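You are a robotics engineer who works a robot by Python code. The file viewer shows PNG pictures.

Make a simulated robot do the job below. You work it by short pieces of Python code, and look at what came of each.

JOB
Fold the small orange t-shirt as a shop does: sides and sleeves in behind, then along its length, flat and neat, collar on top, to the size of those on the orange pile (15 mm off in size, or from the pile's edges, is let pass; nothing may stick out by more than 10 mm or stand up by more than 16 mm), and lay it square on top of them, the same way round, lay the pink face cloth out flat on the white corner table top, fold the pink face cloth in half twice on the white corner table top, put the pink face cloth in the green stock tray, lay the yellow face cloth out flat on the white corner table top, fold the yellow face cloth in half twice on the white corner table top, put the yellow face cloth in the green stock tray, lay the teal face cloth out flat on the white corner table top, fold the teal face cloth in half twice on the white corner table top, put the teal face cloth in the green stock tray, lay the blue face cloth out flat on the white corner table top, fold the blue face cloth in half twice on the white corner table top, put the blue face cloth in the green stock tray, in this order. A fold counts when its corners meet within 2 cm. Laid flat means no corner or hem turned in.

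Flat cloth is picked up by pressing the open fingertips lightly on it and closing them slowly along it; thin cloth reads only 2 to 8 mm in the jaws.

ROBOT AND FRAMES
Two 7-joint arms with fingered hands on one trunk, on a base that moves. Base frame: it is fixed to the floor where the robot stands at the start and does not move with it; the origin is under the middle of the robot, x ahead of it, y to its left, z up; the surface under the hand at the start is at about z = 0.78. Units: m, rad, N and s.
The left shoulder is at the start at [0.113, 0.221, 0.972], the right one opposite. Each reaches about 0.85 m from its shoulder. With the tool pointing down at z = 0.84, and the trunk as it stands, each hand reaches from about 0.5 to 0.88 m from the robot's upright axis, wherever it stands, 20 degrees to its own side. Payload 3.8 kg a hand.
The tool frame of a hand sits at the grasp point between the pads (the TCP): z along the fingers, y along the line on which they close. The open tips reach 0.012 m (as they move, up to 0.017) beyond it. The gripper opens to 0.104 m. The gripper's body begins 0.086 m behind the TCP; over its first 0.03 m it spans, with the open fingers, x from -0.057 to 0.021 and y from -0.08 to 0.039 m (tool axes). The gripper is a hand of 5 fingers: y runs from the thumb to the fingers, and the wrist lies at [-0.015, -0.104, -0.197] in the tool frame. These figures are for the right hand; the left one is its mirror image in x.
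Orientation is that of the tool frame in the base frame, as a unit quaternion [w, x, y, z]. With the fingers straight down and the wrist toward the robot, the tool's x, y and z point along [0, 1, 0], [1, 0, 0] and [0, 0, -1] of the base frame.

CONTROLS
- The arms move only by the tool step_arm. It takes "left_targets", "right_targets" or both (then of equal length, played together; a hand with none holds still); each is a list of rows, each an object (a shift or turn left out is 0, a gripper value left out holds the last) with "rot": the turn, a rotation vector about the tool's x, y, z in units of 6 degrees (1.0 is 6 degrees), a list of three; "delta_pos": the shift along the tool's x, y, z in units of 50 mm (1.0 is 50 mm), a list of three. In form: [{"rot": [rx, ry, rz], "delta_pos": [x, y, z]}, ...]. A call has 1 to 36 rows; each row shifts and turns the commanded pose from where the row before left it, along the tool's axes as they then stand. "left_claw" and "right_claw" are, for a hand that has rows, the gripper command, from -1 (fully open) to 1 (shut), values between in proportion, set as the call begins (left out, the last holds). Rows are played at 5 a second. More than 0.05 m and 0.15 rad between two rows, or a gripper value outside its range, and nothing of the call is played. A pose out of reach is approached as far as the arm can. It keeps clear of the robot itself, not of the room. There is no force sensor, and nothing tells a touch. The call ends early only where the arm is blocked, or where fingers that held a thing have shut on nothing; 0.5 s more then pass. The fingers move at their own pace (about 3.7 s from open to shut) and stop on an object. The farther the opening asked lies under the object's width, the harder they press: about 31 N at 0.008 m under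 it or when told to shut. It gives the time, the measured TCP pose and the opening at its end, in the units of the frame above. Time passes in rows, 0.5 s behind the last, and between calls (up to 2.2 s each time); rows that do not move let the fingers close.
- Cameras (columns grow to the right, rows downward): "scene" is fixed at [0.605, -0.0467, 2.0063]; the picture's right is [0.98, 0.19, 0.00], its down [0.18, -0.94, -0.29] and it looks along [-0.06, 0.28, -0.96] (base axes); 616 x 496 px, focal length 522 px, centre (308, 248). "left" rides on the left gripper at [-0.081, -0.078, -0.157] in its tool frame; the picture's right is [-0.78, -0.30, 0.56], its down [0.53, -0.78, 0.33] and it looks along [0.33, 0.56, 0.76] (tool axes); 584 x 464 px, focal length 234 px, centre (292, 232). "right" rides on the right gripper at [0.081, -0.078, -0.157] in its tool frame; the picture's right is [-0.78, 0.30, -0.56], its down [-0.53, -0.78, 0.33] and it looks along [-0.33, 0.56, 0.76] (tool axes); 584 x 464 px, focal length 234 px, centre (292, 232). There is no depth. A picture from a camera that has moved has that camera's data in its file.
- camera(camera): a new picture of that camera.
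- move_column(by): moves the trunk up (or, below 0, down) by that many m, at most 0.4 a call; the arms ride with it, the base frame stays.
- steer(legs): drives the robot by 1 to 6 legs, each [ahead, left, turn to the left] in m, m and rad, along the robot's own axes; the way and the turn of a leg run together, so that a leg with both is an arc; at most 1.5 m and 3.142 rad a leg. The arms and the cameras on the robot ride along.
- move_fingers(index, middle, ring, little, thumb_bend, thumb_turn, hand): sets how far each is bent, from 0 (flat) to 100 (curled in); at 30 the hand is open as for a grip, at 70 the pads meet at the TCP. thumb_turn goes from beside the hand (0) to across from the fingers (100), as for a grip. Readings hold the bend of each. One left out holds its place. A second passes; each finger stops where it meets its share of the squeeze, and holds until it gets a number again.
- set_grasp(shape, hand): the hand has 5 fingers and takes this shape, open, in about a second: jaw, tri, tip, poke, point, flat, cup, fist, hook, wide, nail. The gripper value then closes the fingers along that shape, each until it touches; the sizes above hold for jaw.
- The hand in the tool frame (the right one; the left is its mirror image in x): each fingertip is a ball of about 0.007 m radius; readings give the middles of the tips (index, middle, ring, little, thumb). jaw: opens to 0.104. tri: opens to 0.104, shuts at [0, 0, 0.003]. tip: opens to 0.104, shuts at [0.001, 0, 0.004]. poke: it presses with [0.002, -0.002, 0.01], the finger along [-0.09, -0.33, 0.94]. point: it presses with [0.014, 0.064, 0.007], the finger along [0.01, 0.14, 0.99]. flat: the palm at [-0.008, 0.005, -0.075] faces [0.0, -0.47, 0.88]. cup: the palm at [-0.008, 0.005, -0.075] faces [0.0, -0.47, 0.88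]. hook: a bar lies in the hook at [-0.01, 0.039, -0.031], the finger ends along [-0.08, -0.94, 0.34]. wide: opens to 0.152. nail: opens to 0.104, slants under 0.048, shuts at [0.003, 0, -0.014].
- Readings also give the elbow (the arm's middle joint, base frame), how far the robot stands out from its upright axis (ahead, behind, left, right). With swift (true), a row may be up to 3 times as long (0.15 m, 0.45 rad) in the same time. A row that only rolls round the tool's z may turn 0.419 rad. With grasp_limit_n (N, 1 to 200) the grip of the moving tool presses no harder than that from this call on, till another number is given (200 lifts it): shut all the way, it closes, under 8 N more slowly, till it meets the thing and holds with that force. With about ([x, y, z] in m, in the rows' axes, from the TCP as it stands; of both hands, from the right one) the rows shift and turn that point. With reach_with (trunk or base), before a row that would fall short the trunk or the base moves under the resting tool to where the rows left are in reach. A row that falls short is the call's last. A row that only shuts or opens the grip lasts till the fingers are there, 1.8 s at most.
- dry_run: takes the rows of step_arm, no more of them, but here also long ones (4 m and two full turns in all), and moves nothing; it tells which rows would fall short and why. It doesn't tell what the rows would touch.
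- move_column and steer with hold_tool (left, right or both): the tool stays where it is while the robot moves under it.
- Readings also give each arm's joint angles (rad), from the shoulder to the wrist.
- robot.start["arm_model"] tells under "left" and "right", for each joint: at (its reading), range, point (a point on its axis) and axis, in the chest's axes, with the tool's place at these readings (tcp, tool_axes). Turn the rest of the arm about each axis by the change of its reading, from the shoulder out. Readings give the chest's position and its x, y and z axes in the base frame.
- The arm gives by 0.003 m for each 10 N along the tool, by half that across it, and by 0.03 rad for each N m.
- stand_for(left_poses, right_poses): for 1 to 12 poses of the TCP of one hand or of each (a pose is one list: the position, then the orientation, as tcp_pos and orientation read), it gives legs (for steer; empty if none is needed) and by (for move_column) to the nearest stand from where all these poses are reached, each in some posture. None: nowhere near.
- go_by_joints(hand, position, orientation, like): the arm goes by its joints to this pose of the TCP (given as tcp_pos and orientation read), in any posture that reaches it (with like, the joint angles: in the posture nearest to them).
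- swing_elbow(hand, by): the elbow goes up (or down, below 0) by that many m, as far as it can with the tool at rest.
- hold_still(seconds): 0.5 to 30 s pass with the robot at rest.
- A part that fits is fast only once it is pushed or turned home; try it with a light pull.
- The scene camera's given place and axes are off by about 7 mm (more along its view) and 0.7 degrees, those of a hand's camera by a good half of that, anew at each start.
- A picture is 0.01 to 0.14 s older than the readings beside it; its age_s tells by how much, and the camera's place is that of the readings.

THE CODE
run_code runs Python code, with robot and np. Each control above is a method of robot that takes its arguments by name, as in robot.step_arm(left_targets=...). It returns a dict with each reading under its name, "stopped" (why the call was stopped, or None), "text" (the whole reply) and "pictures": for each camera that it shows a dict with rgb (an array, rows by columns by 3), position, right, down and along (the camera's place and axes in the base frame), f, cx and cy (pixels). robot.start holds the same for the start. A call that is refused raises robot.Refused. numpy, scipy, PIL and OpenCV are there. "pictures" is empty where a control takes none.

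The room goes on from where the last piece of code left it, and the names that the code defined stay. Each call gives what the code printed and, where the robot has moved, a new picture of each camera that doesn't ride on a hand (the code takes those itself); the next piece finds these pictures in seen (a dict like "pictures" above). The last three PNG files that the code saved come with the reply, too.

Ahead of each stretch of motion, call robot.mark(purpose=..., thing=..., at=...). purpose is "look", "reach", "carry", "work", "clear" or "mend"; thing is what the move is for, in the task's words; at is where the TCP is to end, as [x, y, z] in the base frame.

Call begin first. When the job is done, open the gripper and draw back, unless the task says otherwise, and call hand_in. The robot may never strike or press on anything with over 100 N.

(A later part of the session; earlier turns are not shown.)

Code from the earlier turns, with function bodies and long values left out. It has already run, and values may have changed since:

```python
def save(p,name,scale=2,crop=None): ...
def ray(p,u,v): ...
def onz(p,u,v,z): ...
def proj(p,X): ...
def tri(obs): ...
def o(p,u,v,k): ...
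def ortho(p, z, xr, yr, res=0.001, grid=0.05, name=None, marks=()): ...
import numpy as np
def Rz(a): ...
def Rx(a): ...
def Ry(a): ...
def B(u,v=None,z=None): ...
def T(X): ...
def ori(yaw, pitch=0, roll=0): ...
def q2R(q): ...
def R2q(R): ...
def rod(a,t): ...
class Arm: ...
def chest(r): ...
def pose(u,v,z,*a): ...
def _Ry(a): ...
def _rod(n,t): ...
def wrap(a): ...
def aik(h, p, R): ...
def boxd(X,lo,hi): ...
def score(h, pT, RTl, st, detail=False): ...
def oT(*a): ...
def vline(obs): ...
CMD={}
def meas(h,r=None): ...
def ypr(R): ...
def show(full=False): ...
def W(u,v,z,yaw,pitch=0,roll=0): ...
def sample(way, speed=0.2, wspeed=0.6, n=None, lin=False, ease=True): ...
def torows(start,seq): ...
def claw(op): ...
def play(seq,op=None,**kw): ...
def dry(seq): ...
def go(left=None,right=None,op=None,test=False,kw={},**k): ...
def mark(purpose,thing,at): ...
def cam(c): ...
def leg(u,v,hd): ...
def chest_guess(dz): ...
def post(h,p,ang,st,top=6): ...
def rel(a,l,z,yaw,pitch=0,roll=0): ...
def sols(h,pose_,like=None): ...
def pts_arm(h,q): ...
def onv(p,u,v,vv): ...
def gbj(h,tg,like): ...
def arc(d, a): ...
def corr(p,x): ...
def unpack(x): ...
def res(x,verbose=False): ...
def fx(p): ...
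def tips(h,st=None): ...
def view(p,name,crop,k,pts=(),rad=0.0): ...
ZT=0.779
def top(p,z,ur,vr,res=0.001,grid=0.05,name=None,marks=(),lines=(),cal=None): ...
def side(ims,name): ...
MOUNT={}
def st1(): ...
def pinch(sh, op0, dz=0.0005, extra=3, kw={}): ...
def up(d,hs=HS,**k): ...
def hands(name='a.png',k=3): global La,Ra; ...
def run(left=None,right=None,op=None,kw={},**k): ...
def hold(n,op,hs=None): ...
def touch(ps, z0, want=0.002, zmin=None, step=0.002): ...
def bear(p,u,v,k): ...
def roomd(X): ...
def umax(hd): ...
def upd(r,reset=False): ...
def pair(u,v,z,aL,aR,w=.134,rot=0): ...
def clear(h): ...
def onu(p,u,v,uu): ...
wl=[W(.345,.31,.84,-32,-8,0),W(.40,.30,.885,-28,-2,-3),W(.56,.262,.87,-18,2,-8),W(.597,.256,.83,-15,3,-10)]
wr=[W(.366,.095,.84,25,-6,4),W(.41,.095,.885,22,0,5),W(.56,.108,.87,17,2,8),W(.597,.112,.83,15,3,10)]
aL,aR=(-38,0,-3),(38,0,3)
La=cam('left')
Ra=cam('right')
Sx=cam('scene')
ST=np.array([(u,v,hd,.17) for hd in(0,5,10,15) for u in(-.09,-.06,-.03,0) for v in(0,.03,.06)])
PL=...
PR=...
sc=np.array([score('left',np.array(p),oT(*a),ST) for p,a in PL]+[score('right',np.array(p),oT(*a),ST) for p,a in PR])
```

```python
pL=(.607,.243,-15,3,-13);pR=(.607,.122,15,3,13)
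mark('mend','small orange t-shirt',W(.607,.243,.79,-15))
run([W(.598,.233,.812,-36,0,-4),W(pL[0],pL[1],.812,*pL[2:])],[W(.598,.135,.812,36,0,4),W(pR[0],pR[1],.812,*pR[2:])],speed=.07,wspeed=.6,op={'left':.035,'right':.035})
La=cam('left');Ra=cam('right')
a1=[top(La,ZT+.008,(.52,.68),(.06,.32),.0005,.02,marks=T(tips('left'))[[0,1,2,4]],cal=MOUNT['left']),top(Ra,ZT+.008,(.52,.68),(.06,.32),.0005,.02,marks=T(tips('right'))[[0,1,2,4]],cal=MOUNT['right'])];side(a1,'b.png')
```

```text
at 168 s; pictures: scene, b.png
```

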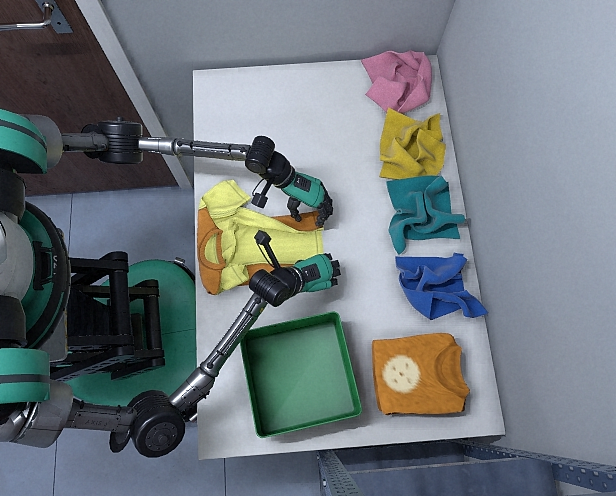

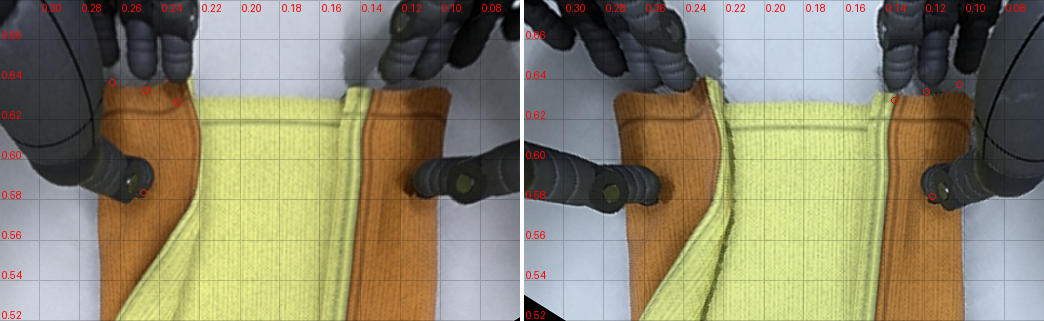

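```python
pL=(.600,.243,-15,3,-13);pR=(.600,.123,15,3,13)
touch({'left':pL,'right':pR},.791,zmin=.785)
pinch({'left':-1,'right':-1},.035);st1()
aL,aR=(-15,5,-13),(15,5,13)
ws=[pair(.575,.183,.83,aL,aR,.127),pair(.50,.186,.93,aL,aR,.128)]
run([w[0] for w in ws],[w[1] for w in ws],speed=.13)
La=cam('left');Ra=cam('right');side([view(La,'a.png',(150,100,500,464),2),view(Ra,'a.png',(84,100,434,464),2)],'a.png');show()
```

```text
{'left': (0.791, np.float64(1.6)), 'right': (0.791, np.float64(2.7))}
l cz 0.7915 err [0.6 0.1 2.2] op 0.0 tipz [0.7905 0.7881 0.7895] b [68.0, 71.0, 71.0, 72.0, 70.0, 100.0] | r cz 0.7915 err [-0.7  0.4  2.8] op 0.0 tipz [0.7906 0.7884 0.7901] b [66.0, 70.0, 72.0, 72.0, 70.0, 100.0]
left T [0.5005 0.2501 0.9299] ypr [-14.9   5.2 -12.8] err [ 0.5  0.1 -0.1] open 0.0 elb [0.14 0.47 0.95] q [ 0.5   0.6  -0.32  2.07  0.78 -1.37  0.36]
right T [0.4989 0.1215 0.9303] ypr [15.   5.2 12.9] err [-1.1 -0.5  0.3] open 0.0 elb [ 0.27 -0.24  0.97] q [ 0.8   0.47 -0.84  2.05  0.45 -1.44  0.95]
t 173.6 base [0.01  0.074] 5.1 chest [0.014 0.076 1.174] pitch 6.8 [-0.246, 0.211]
at 174 s; pictures: scene, a.png
```

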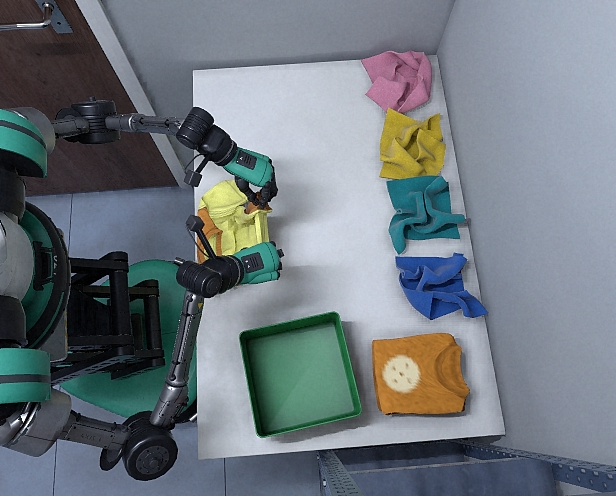

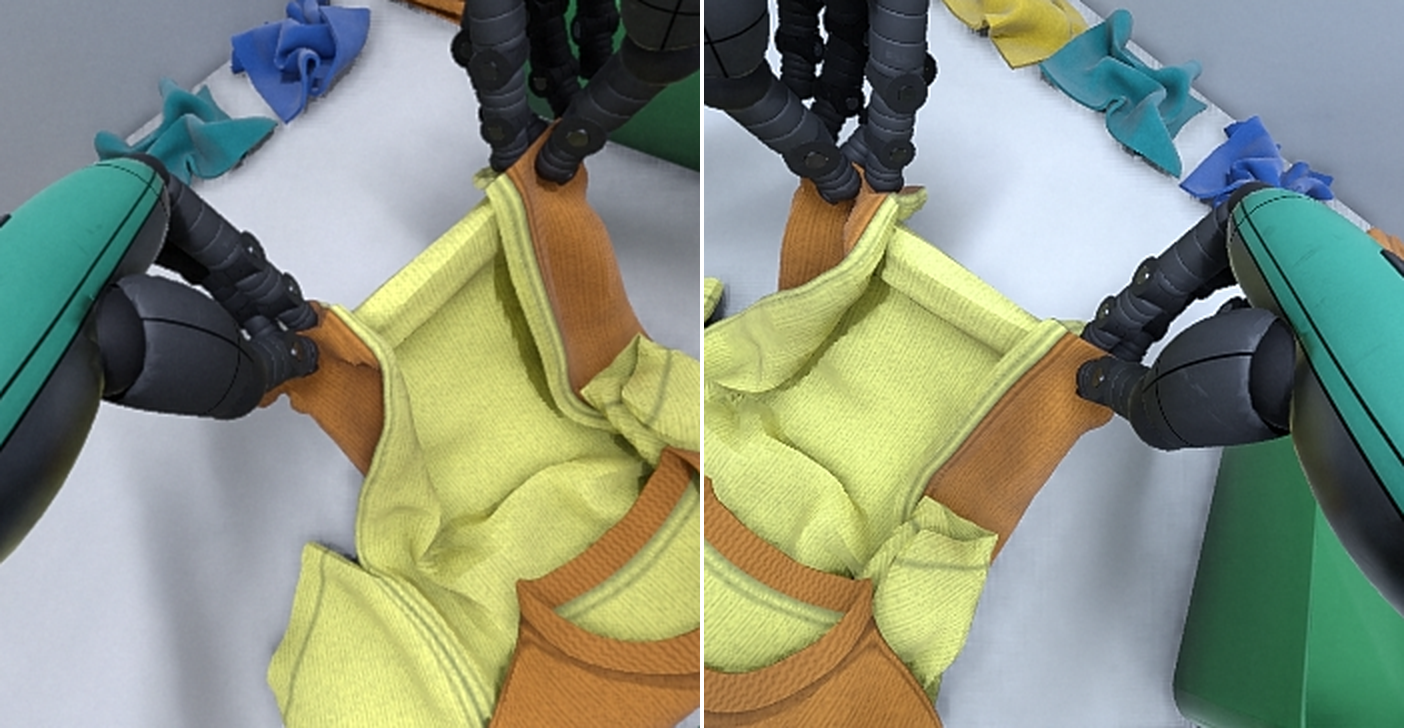

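```python
aL,aR=(-15,18,-13),(15,18,13)
ws=[pair(.46,.195,1.05,(-15,12,-13),(15,12,13),.128),pair(.44,.205,1.18,aL,aR,.128)]
run([w[0] for w in ws],[w[1] for w in ws],speed=.14)
La=cam('left');Ra=cam('right');side([view(La,'a.png',(200,180,484,464),2.5),view(Ra,'a.png',(100,180,384,464),2.5)],'a.png');show()
```

```text
left T [0.4398 0.2685 1.1794] ypr [-15.   17.6 -12.9] err [-0.2 -0.5 -0.6] open 0.0 elb [0.21 0.5  1.04] q [ 0.99  0.7  -0.13  2.28  1.11 -1.75  0.65]
right T [0.4383 0.1411 1.1801] ypr [15.2 17.8 13.1] err [-1.7  0.1  0.1] open 0.0 elb [ 0.36 -0.19  1.11] q [ 1.41  0.32 -0.79  2.2   0.71 -1.9   1.21]
t 178.8 base [0.01  0.074] 5.1 chest [0.015 0.076 1.173] pitch 6.8 [-0.246, 0.211]
at 179 s; pictures: scene, a.png
```

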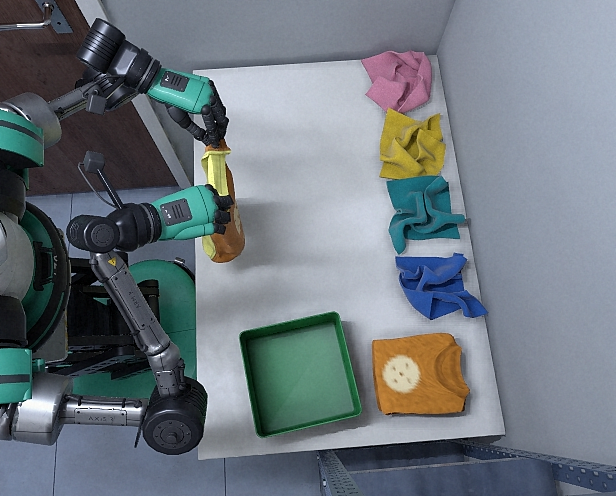

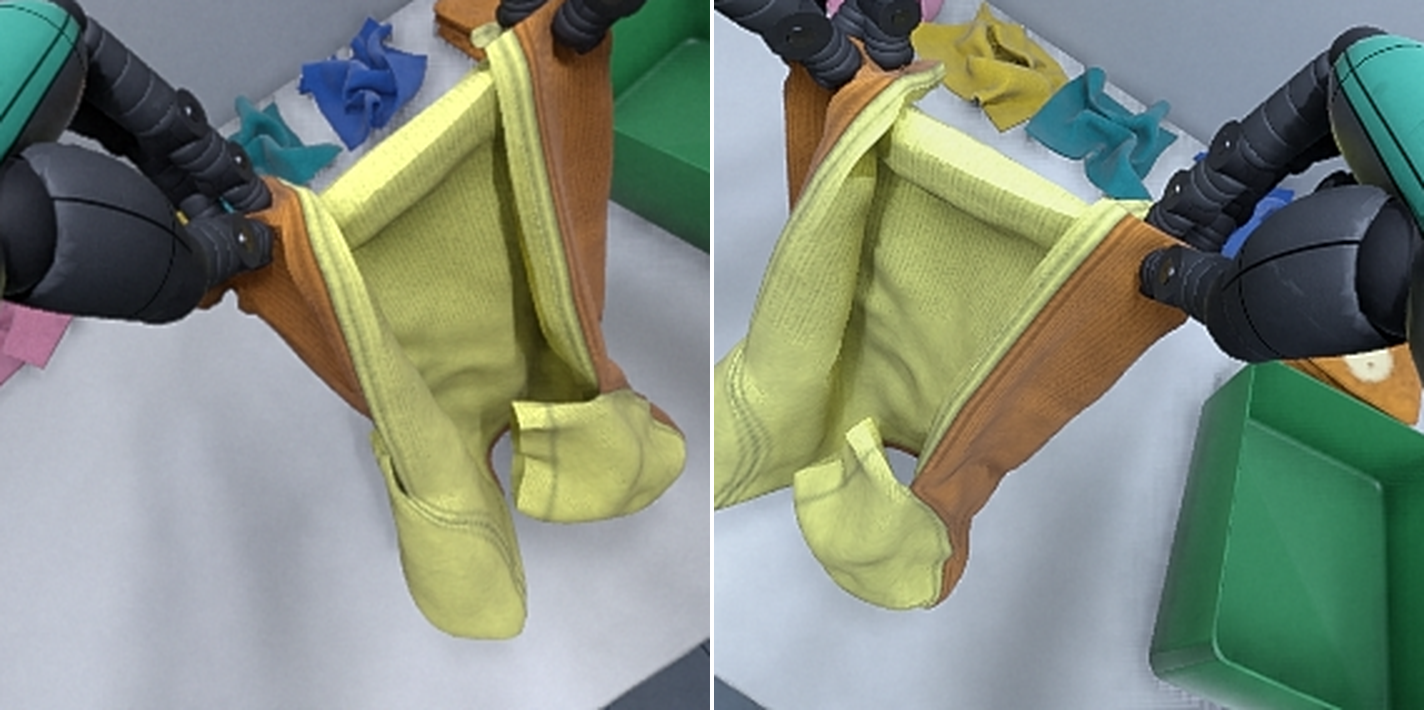

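```python
mark('mend','small orange t-shirt',W(.715,.27,.81,-15))
d,a=leg(-.058,.06,5);r=upd(robot.steer(legs=[arc(d,a)]),True);show()
c0=T((CMD['left'][0]+CMD['right'][0])/2);u0,v0=c0[0],.2
ws=[pair(u0+.002,v0,1.15,aL,aR,.128),pair(u0+.03,v0,1.122,aL,aR,.128),pair(u0+.13,v0,1.03,aL,aR,.128),pair(u0+.25,v0,.915,aL,aR,.128)]
run([w[0] for w in ws],[w[1] for w in ws],speed=.11)
La=cam('left');Ra=cam('right');Sx=cam('scene');view(Sx,'a.png',(180,160,350,300),6);show()
```

```text
left T [0.3729 0.2549 1.1793] ypr [-15.2  17.9 -13.1] err [0. 0. 0.] open 0.0 elb [0.14 0.49 1.04] q [ 0.99  0.7  -0.13  2.28  1.11 -1.74  0.65]
right T [0.3707 0.1276 1.1794] ypr [15.2 17.9 13.1] err [0. 0. 0.] open 0.0 elb [ 0.29 -0.2   1.11] q [ 1.41  0.32 -0.79  2.2   0.7  -1.9   1.21]
t 180.7 base [-0.061  0.064] 4.9 chest [-0.053  0.063  1.173] pitch 6.9 [-0.245, 0.211]
left T [0.6207 0.2642 0.9165] ypr [-15.   18.1 -12.6] err [-1.1  0.2  1.5] open 0.0 elb [0.16 0.4  0.98] q [ 0.86  0.39 -0.43  1.32  0.81 -0.93  0.03]
right T [0.6215 0.1353 0.9161] ypr [14.9 18.2 12.8] err [-0.3 -0.7  1.1] open 0.0 elb [ 0.26 -0.2   1.03] q [ 1.14  0.31 -1.06  1.32  0.44 -0.88  0.94]
t 185.3 base [-0.061  0.064] 4.9 chest [-0.054  0.062  1.173] pitch 6.8 [-0.245, 0.211]
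at 185 s; pictures: scene, a.png
```

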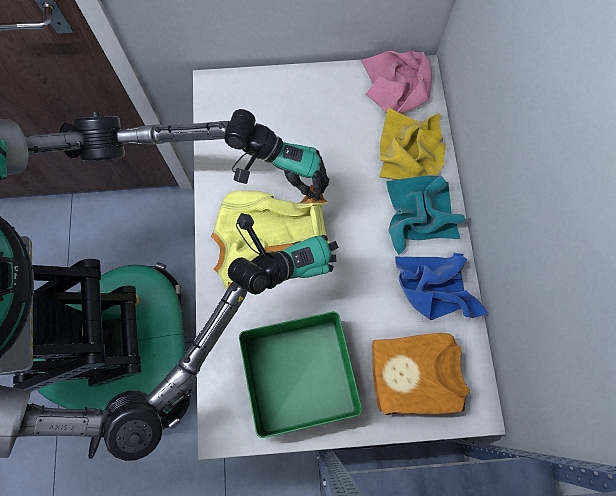

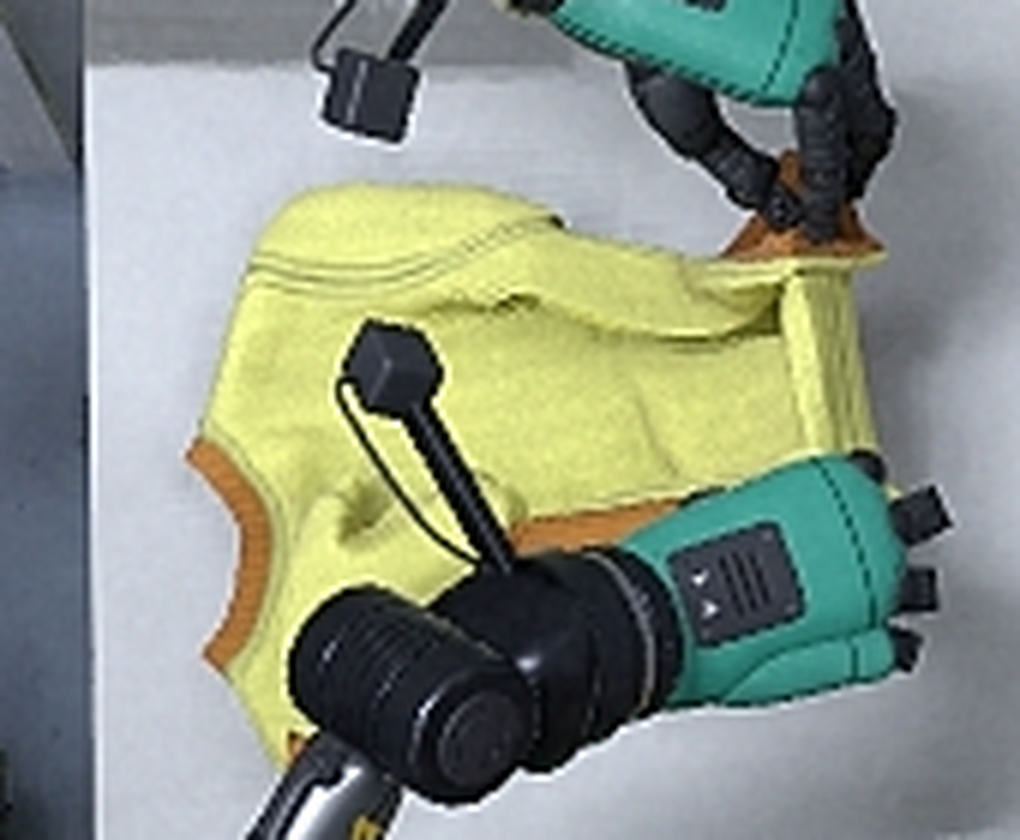

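```python
d,a=leg(.03,.07,5);r=upd(robot.steer(legs=[arc(d,a)],hold_tool='both'),True)
aL,aR=(-15,8,-13),(15,8,13)
ws=[pair(.69,.2,.85,aL,aR,.128),pair(.728,.2,.806,(-15,3,-13),(15,3,13),.128)]
run([w[0] for w in ws],[w[1] for w in ws],speed=.1)
mark('clear','small orange t-shirt',W(.72,.3,.88,-15))
hold(4,{'left':.03,'right':.03})
run([W(.728,.266,.83,-15,3,-13),W(.66,.33,.90,-20,0,-8),W(.56,.37,.92,-30,0,0)],[W(.728,.134,.83,15,3,13),W(.68,.085,.92,20,0,8),W(.58,.06,.95,30,0,0)],speed=.16,op={'left':.04,'right':.04})
La=cam('left');Ra=cam('right');Sx=cam('scene');show()
side([view(La,'a.png',(150,50,584,414),1.7),view(Ra,'a.png',(0,50,434,414),1.7)],'a.png')
side([top(p,ZT+.008,(.32,.80),(.03,.38),.0007,.02) for p in(Sx,La,Ra)],'b.png')
```

```text
left T [0.5599 0.3697 0.9197] ypr [-29.9  -0.1   0.2] err [-0.1 -0.3 -0.3] open 0.0404 elb [0.18 0.5  1.  ] q [ 0.67  0.78 -0.33  1.74  1.06 -1.36 -0.21]
right T [0.5799 0.0598 0.9502] ypr [29.8  0.1  0. ] err [-0.1 -0.2  0.2] open 0.0391 elb [ 0.34 -0.28  1.07] q [ 1.21  0.64 -1.07  1.83  0.88 -1.31  0.61]
t 194.7 base [0.032 0.069] 5.1 chest [0.037 0.069 1.173] pitch 6.8 [-0.246, 0.211]
at 195 s; pictures: scene, a.png, b.png
```

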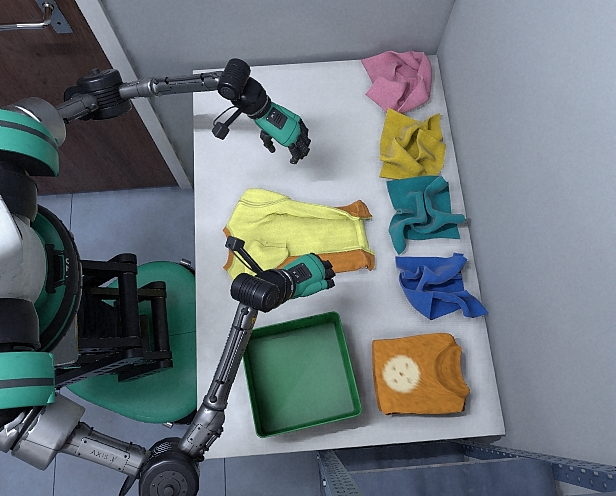

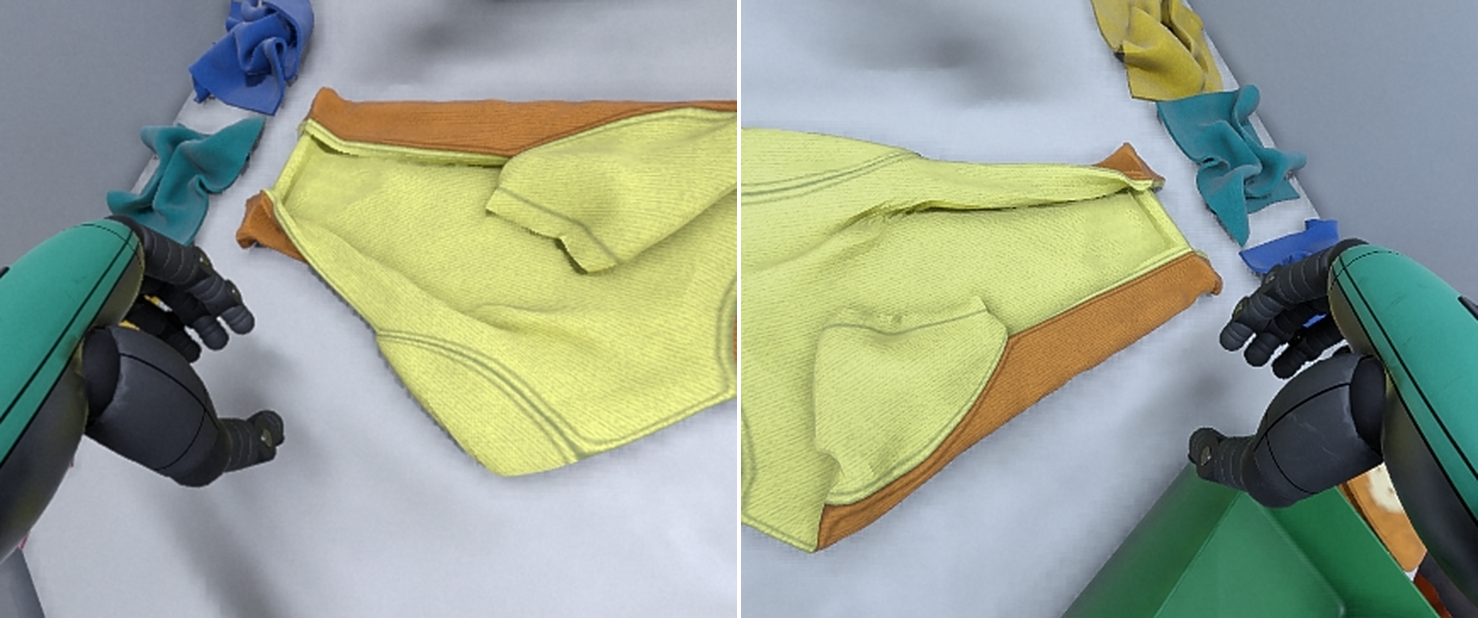

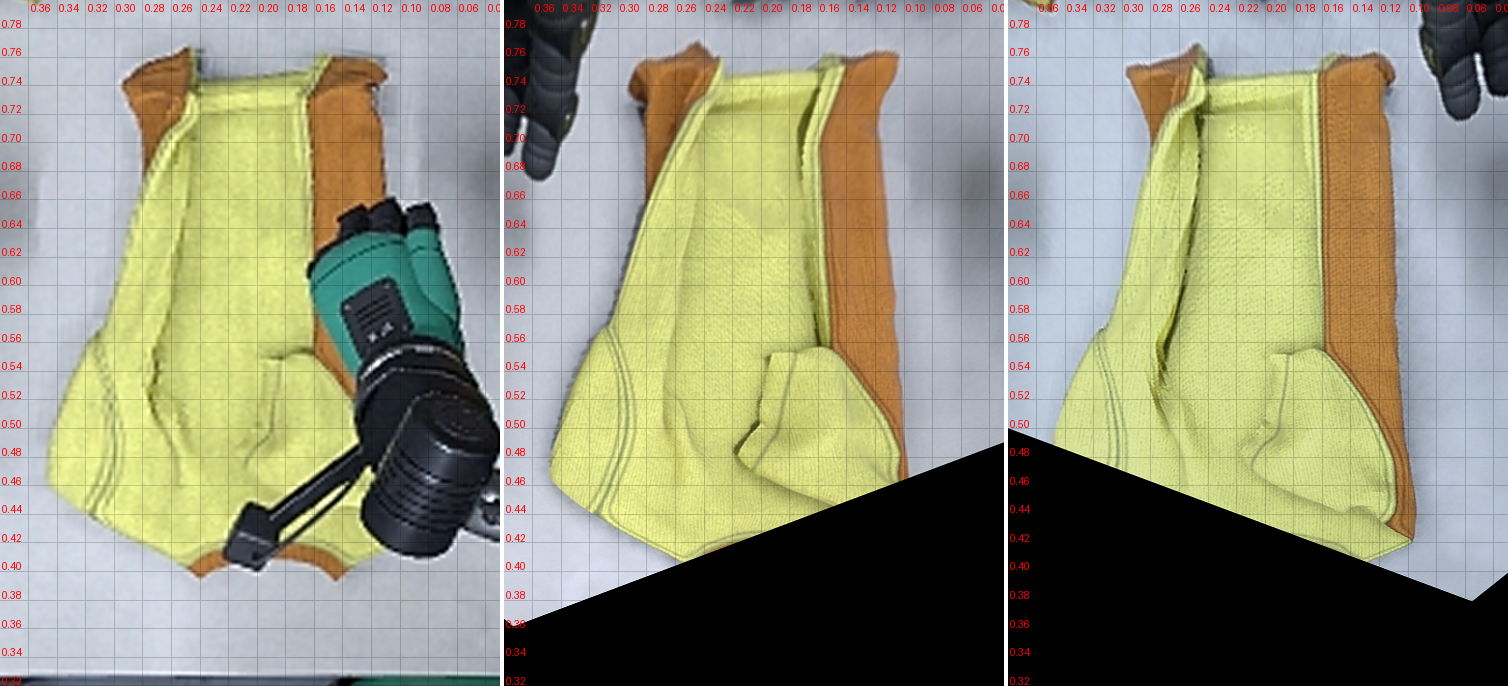

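```python
mark('work','small orange t-shirt',W(.478,.152,.795,50))
aR=(50,0,0)
run([W(.51,.35,.87,-22,2,0),W(.487,.333,.83,-15,2,0)],[W(.50,.11,.89,45),W(.478,.126,.825,*aR)],speed=.14,op={'right':.02,'left':.035})
run(right=[W(.478,.128,.7945,*aR)],speed=.05);st1()
run(right=[W(.478,.154,.7945,*aR)],speed=.03);st1()
La=cam('left');Ra=cam('right');Sx=cam('scene')
side([top(Sx,ZT+.006,(.37,.63),(.07,.37),.0006,.02),top(La,ZT+.006,(.37,.63),(.07,.37),.0006,.02,marks=T(tips('left'))[[0,1,2,4]]),top(Ra,ZT+.006,(.37,.63),(.07,.37),.0006,.02)],'b.png')
```

```text
l cz 0.8300 err [-0.1 -0.   0.3] op 0.0364 tipz [0.827  0.8269 0.8263] b [57.0, 56.0, 56.0, 56.0, 56.0, 100.0] | r cz 0.7945 err [ 0.4 -0.7 -0.2] op 0.0193 tipz [0.7904 0.79   0.7915] b [63.0, 62.0, 62.0, 62.0, 63.0, 100.0]
l cz 0.8300 err [-0.1 -0.1  0.3] op 0.0364 tipz [0.827  0.8269 0.8263] b [57.0, 56.0, 56.0, 56.0, 56.0, 100.0] | r cz 0.7945 err [ 0.1 -0.4  0.2] op 0.0193 tipz [0.7908 0.7904 0.7919] b [63.0, 62.0, 62.0, 62.0, 63.0, 100.0]
at 199 s; pictures: scene, b.png
```

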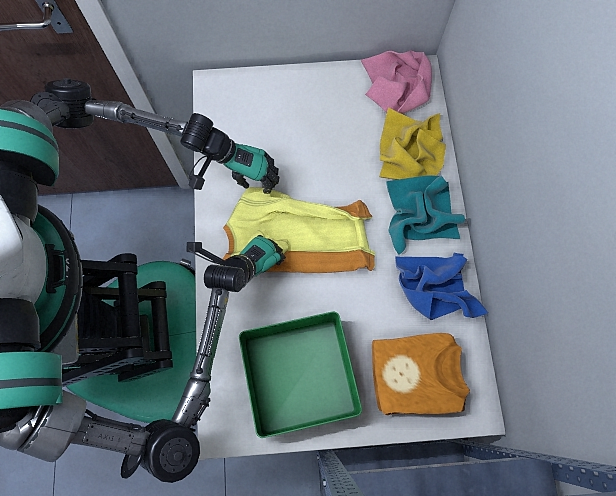

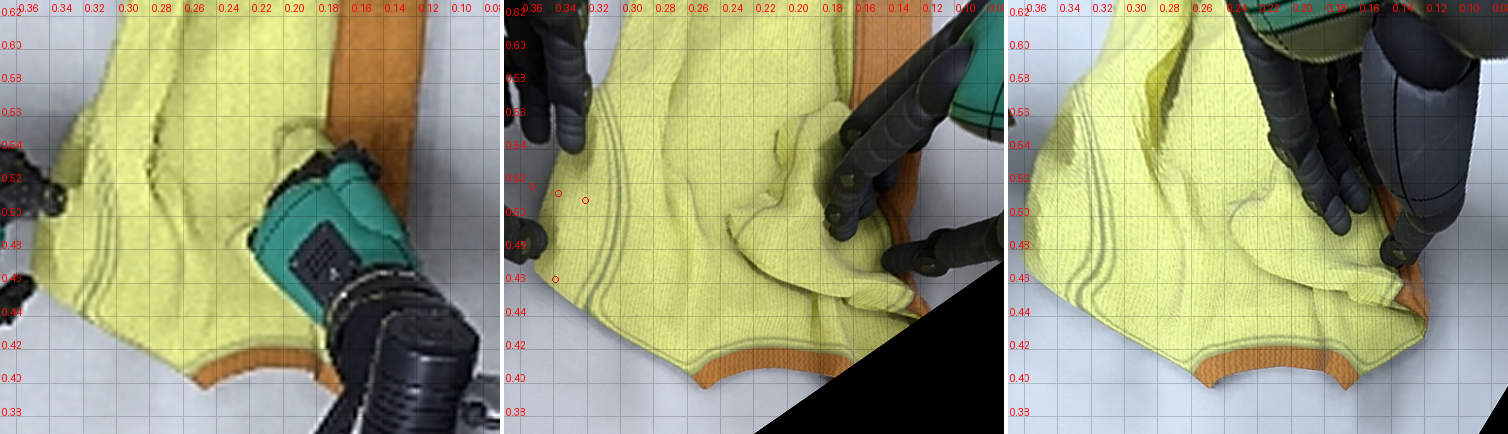

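```python
run(right=[W(.478,.126,.794,*aR)],speed=.04)
pL=(.488,.334,-8,1,0)
mark('reach','small orange t-shirt',W(.488,.334,.79,-8))
run([W(pL[0],pL[1],.82,*pL[2:]),W(pL[0],pL[1],.805,*pL[2:])],[W(.478,.12,.83,48),W(.55,.085,.90,35)],speed=.12)
La=cam('left');Sx=cam('scene')
a1=[top(Sx,ZT+.006,(.37,.63),(.07,.37),.0006,.02),top(La,ZT+.006,(.37,.63),(.07,.37),.0006,.02,marks=T(tips('left'))[[0,1,2,4]],cal=MOUNT['left'])];side(a1,'b.png')
```

```text
at 202 s; pictures: scene, b.png
```

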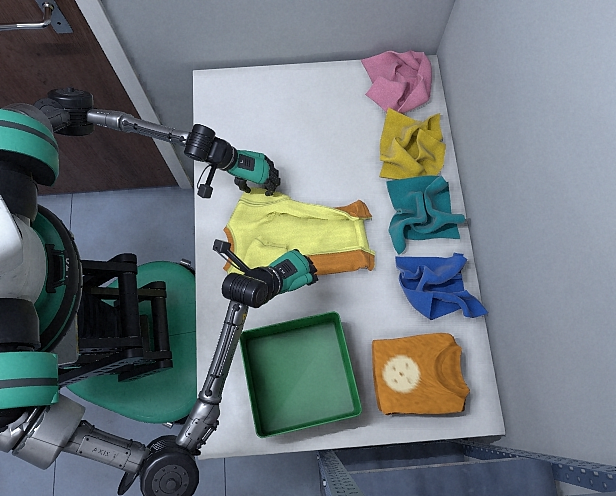

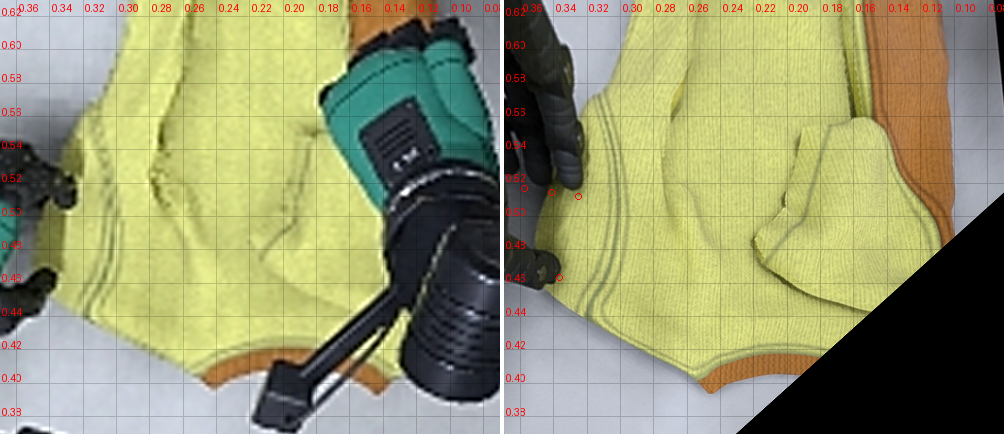

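```python
pL=(.492,.333,-8,1,0)
touch({'left':pL},.789,zmin=.784)
mark('work','small orange t-shirt',W(.49,.205,.805,-8))
pinch({'left':0},.036);st1()
wl=[W(.492,.315,.82,-8,1,5),W(.491,.268,.855,-8,1,18),W(.49,.232,.835,-8,1,28),W(.49,.206,.808,-8,1,35)]
wr=[W(.60,.085,.905,30),W(.66,.09,.90,25),W(.70,.10,.89,20),W(.715,.105,.885,18)]
run(wl,wr,speed=.1);show()
La=cam('left');Ra=cam('right');Sx=cam('scene')
view(La,'a.png',(100,100,584,464),2)
side([top(p,ZT+.008,(.36,.80),(.06,.34),.0006,.02) for p in(Sx,La,Ra)],'b.png')
```

```text
{'left': (0.789, np.float64(1.2))}
{'left': (0.7875, np.float64(2.9))}
l cz 0.7880 err [0.  0.1 3.1] op 0.0 tipz [0.7858 0.7871 0.787 ] b [68.0, 70.0, 72.0, 72.0, 70.0, 100.0] | r cz 0.9000 err [-0.1 -0.8  0. ] op 0.0193 tipz [0.8962 0.8957 0.8971] b [63.0, 62.0, 62.0, 62.0, 63.0, 100.0]
left T [0.4898 0.2059 0.8086] ypr [-7.9  0.8 35. ] err [-0.2 -0.1  0.6] open 0.0 elb [0.18 0.38 0.92] q [ 0.54  0.36 -0.99  1.92 -0.3  -1.68  0.48]
right T [0.7152 0.1046 0.8851] ypr [18.   0.1  0.1] err [ 0.2 -0.4  0.1] open 0.0193 elb [ 0.37 -0.16  1.07] q [ 1.29  0.2  -1.11  1.02  0.73 -1.09  0.54]
t 210.3 base [0.032 0.069] 5.1 chest [0.037 0.069 1.174] pitch 6.8 [-0.246, 0.211]
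at 210 s; pictures: scene, a.png, b.png
```

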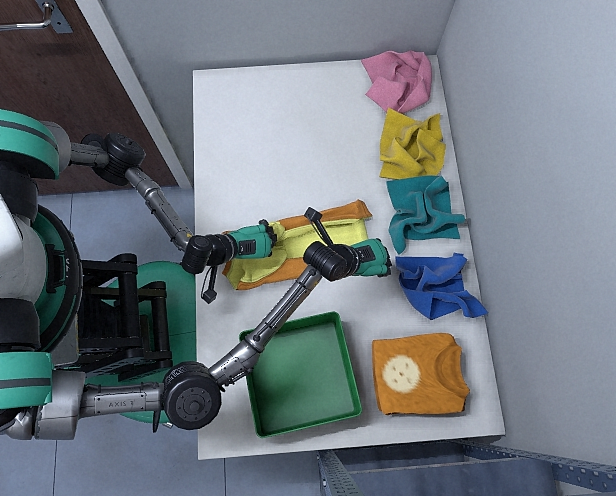

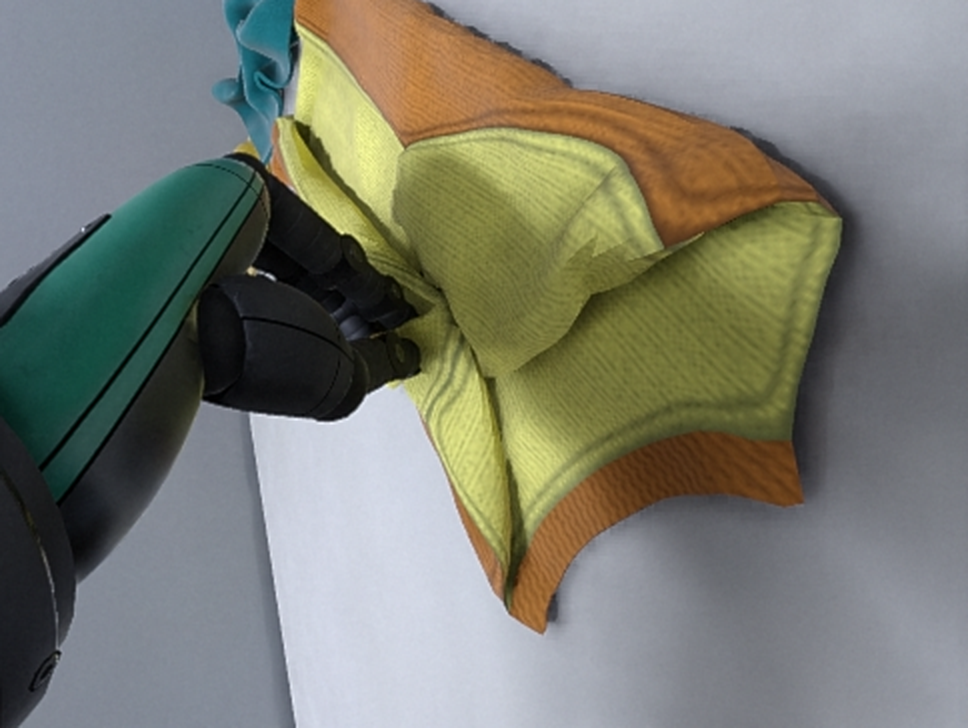

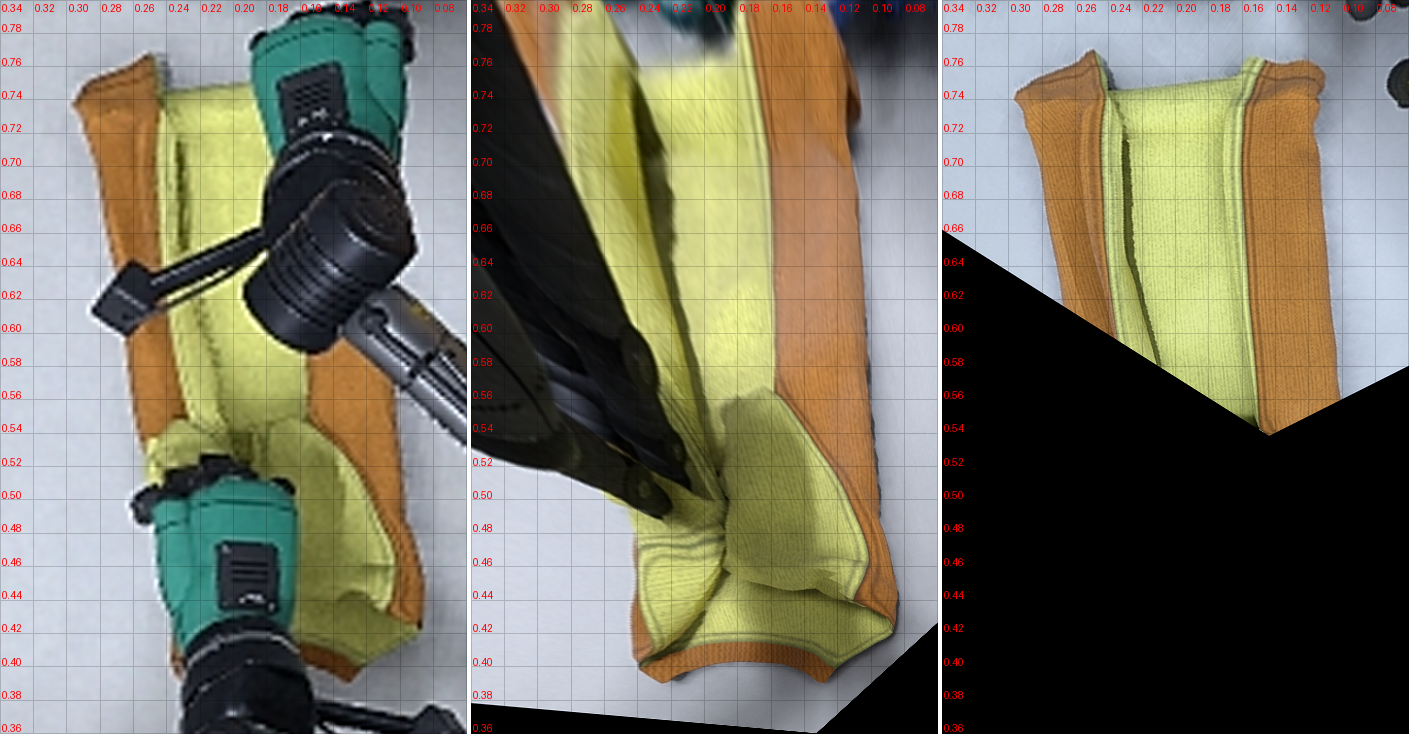

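```python
mark('mend','small orange t-shirt',W(.49,.315,.80,-8))
wl=[W(.49,.25,.855,-8,1,35),W(.49,.33,.872,-8,1,45),W(.49,.372,.862,-8,1,52),W(.49,.372,.835,-8,1,52),W(.49,.345,.812,-8,1,52),W(.49,.322,.803,-8,1,50)]
run(wl,speed=.09)
hold(4,{'left':.03})
run([W(.49,.315,.83,-10,1,40),W(.47,.36,.89,-30,0,0)],speed=.12,wspeed=.65,op={'left':.035});show()
La=cam('left');Sx=cam('scene')
view(La,'a.png',(150,100,584,464),2)
side([top(p,ZT+.006,(.36,.80),(.06,.44),.0006,.02) for p in(Sx,La)],'b.png')
```

```text
left T [0.47   0.3603 0.8909] ypr [-30.1  -0.2  -0. ] err [-0.   0.3  0.9] open 0.0342 elb [0.09 0.55 1.03] q [ 0.29  1.06 -0.22  2.08  1.16 -1.15 -0.06]
right T [0.715  0.1043 0.8849] ypr [18.   0.1  0.1] err [-0.  -0.7 -0.1] open 0.0193 elb [ 0.37 -0.16  1.07] q [ 1.29  0.2  -1.12  1.02  0.73 -1.09  0.54]
t 218.2 base [0.032 0.069] 5.1 chest [0.037 0.069 1.174] pitch 6.7 [-0.246, 0.211]
at 218 s; pictures: scene, a.png, b.png
```

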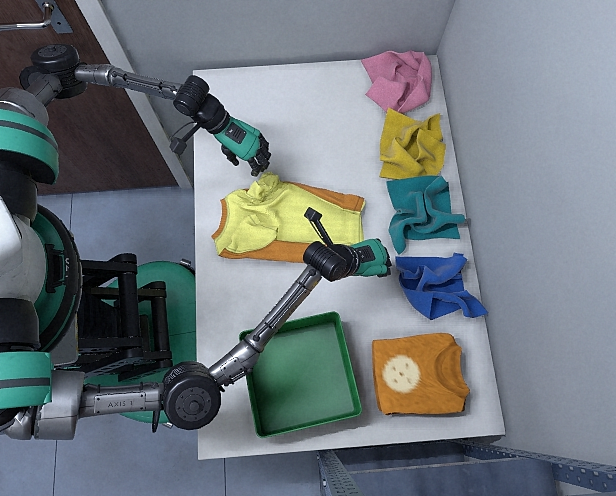

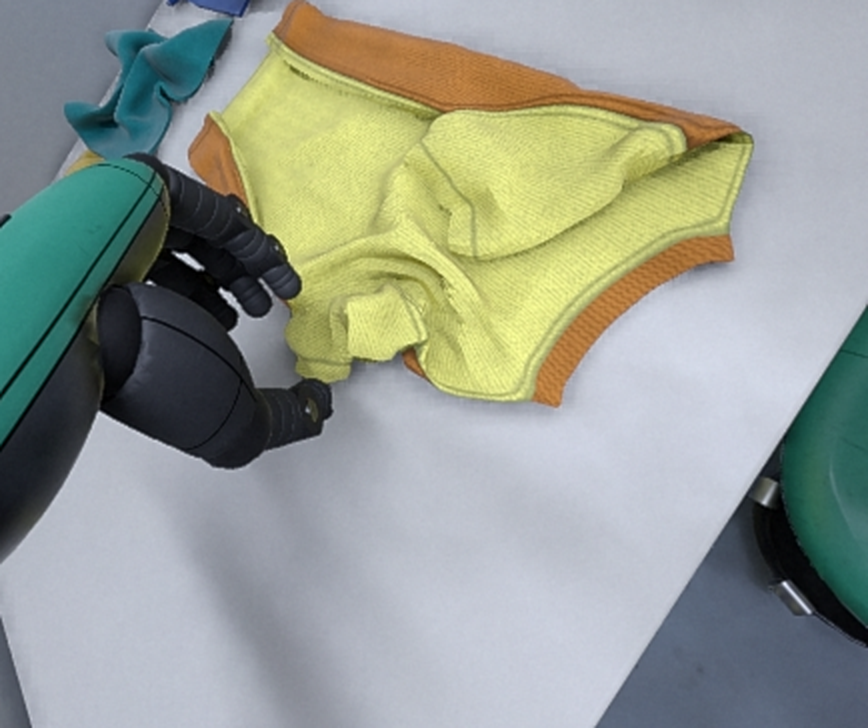

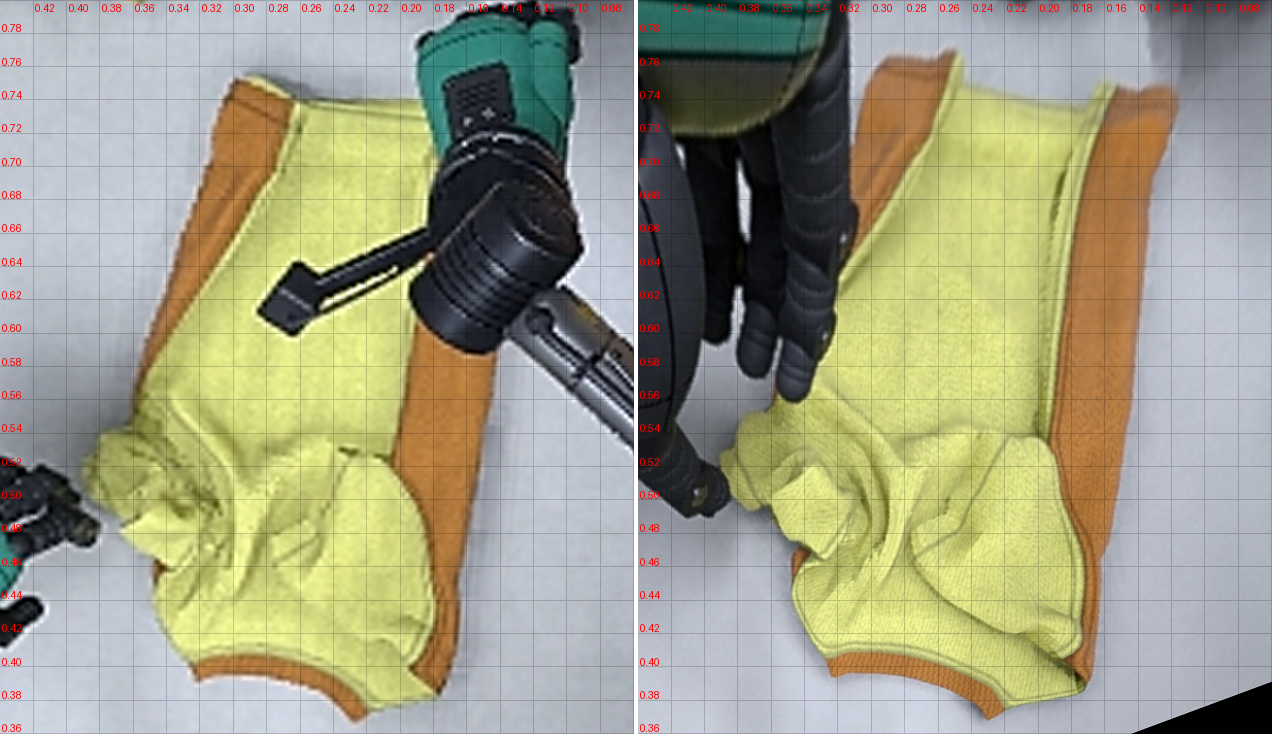

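```python
side([view(La,'a.png',(275,205,395,315),7),view(Sx,'a.png',(230,165,295,225),12)],'a.png')
```

```text
at 218 s; pictures: a.png
```

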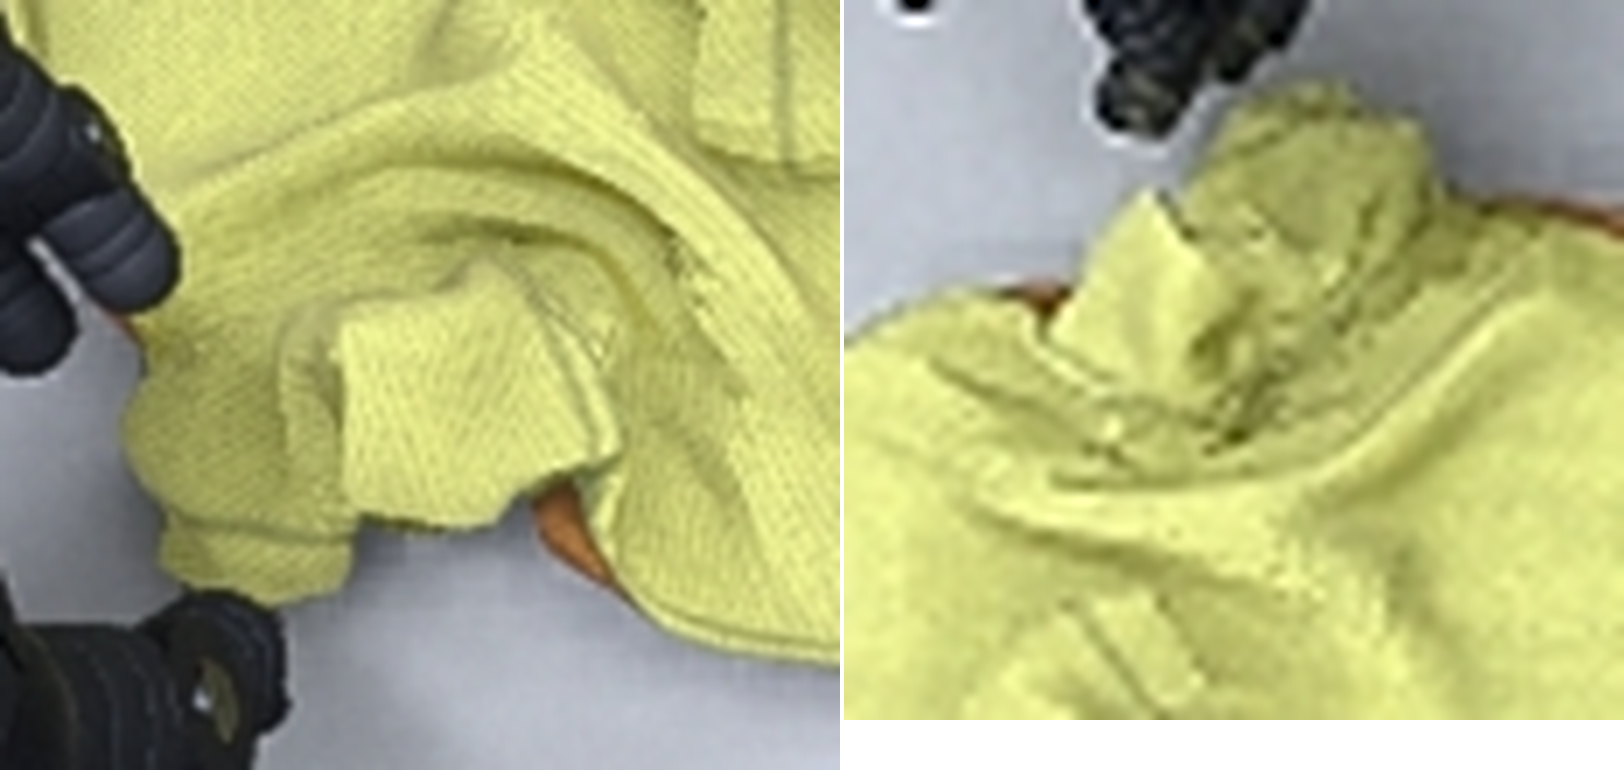

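```python
mark('mend','small orange t-shirt',W(.508,.386,.79,-85))
pL=(.508,.386,-85,0,0)
run([W(.495,.385,.85,-65),W(pL[0],pL[1],.812,*pL[2:])],[W(.68,.09,.90,35),W(.64,.09,.90,55)],speed=.12,wspeed=.65,op={'left':.028})
La=cam('left');a1=top(La,ZT+.006,(.44,.60),(.30,.45),.0004,.02,marks=T(tips('left'))[[0,1,2,4]],cal=MOUNT['left'])
Ra=cam('right');side([a1,view(Ra,'a.png',(60,80,360,330),2.5)],'a.png')
```

```text
at 220 s; pictures: scene, a.png
```

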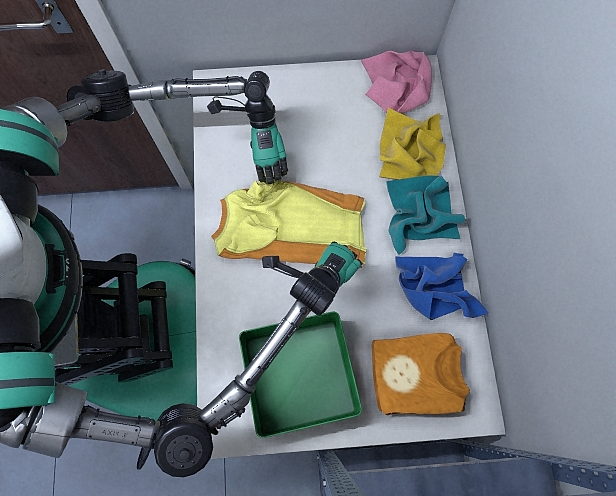

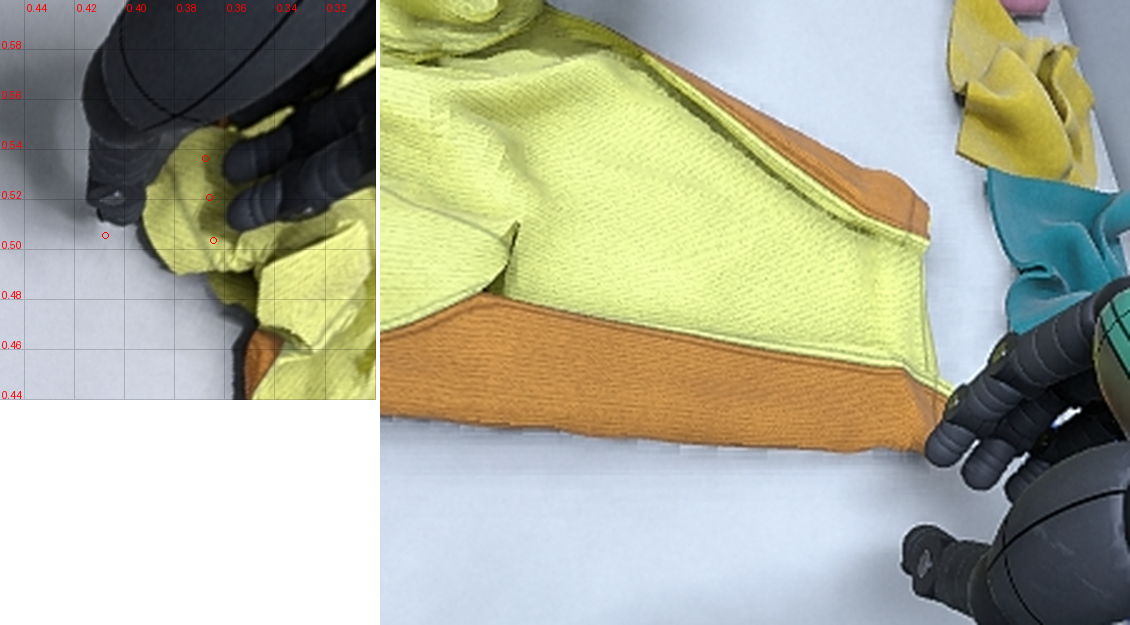

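```python
pL=(.511,.384,-85,0,0)
touch({'left':pL},.789,want=.0015,zmin=.785)
pinch({'left':0},.029);st1()
mark('work','small orange t-shirt',W(.54,.24,.81,-85))
run([W(.52,.375,.83,-85),W(.548,.338,.885,-88)],[W(.635,.10,.905,68),W(.62,.11,.92,80,10,0)],speed=.09);show()
La=cam('left');Ra=cam('right');Sx=cam('scene');side([view(La,'a.png',(200,150,500,464),2.2),view(Ra,'a.png',(60,40,400,354),2.2)],'a.png')
top(Sx,ZT+.006,(.34,.80),(.06,.44),.0006,.02,name='b.png');
```

```text
{'left': (0.789, np.float64(1.2))}
l cz 0.7895 err [-0.   0.2  0.8] op 0.0 tipz [0.7843 0.7867 0.7863] b [68.0, 71.0, 72.0, 72.0, 70.0, 100.0] | r cz 0.9000 err [ 0.2 -0.3  0.2] op 0.0193 tipz [0.8963 0.8959 0.8974] b [63.0, 62.0, 62.0, 62.0, 63.0, 100.0]
left T [0.5483 0.3384 0.8854] ypr [-87.8  -0.1  -0.1] err [0.3 0.4 0.4] open 0.0 elb [0.24 0.47 1.02] q [ 0.94  0.64 -0.55  1.29  1.48 -1.66 -1.27]
right T [0.6203 0.11   0.9202] ypr [80.2 10.  -0.3] err [0.3 0.  0.2] open 0.0193 elb [ 0.35 -0.22  1.05] q [ 1.16  0.42 -0.92  1.27  1.51 -1.14 -0.74]
t 227.0 base [0.032 0.069] 5.1 chest [0.037 0.069 1.174] pitch 6.8 [-0.246, 0.211]
at 227 s; pictures: scene, a.png, b.png
```

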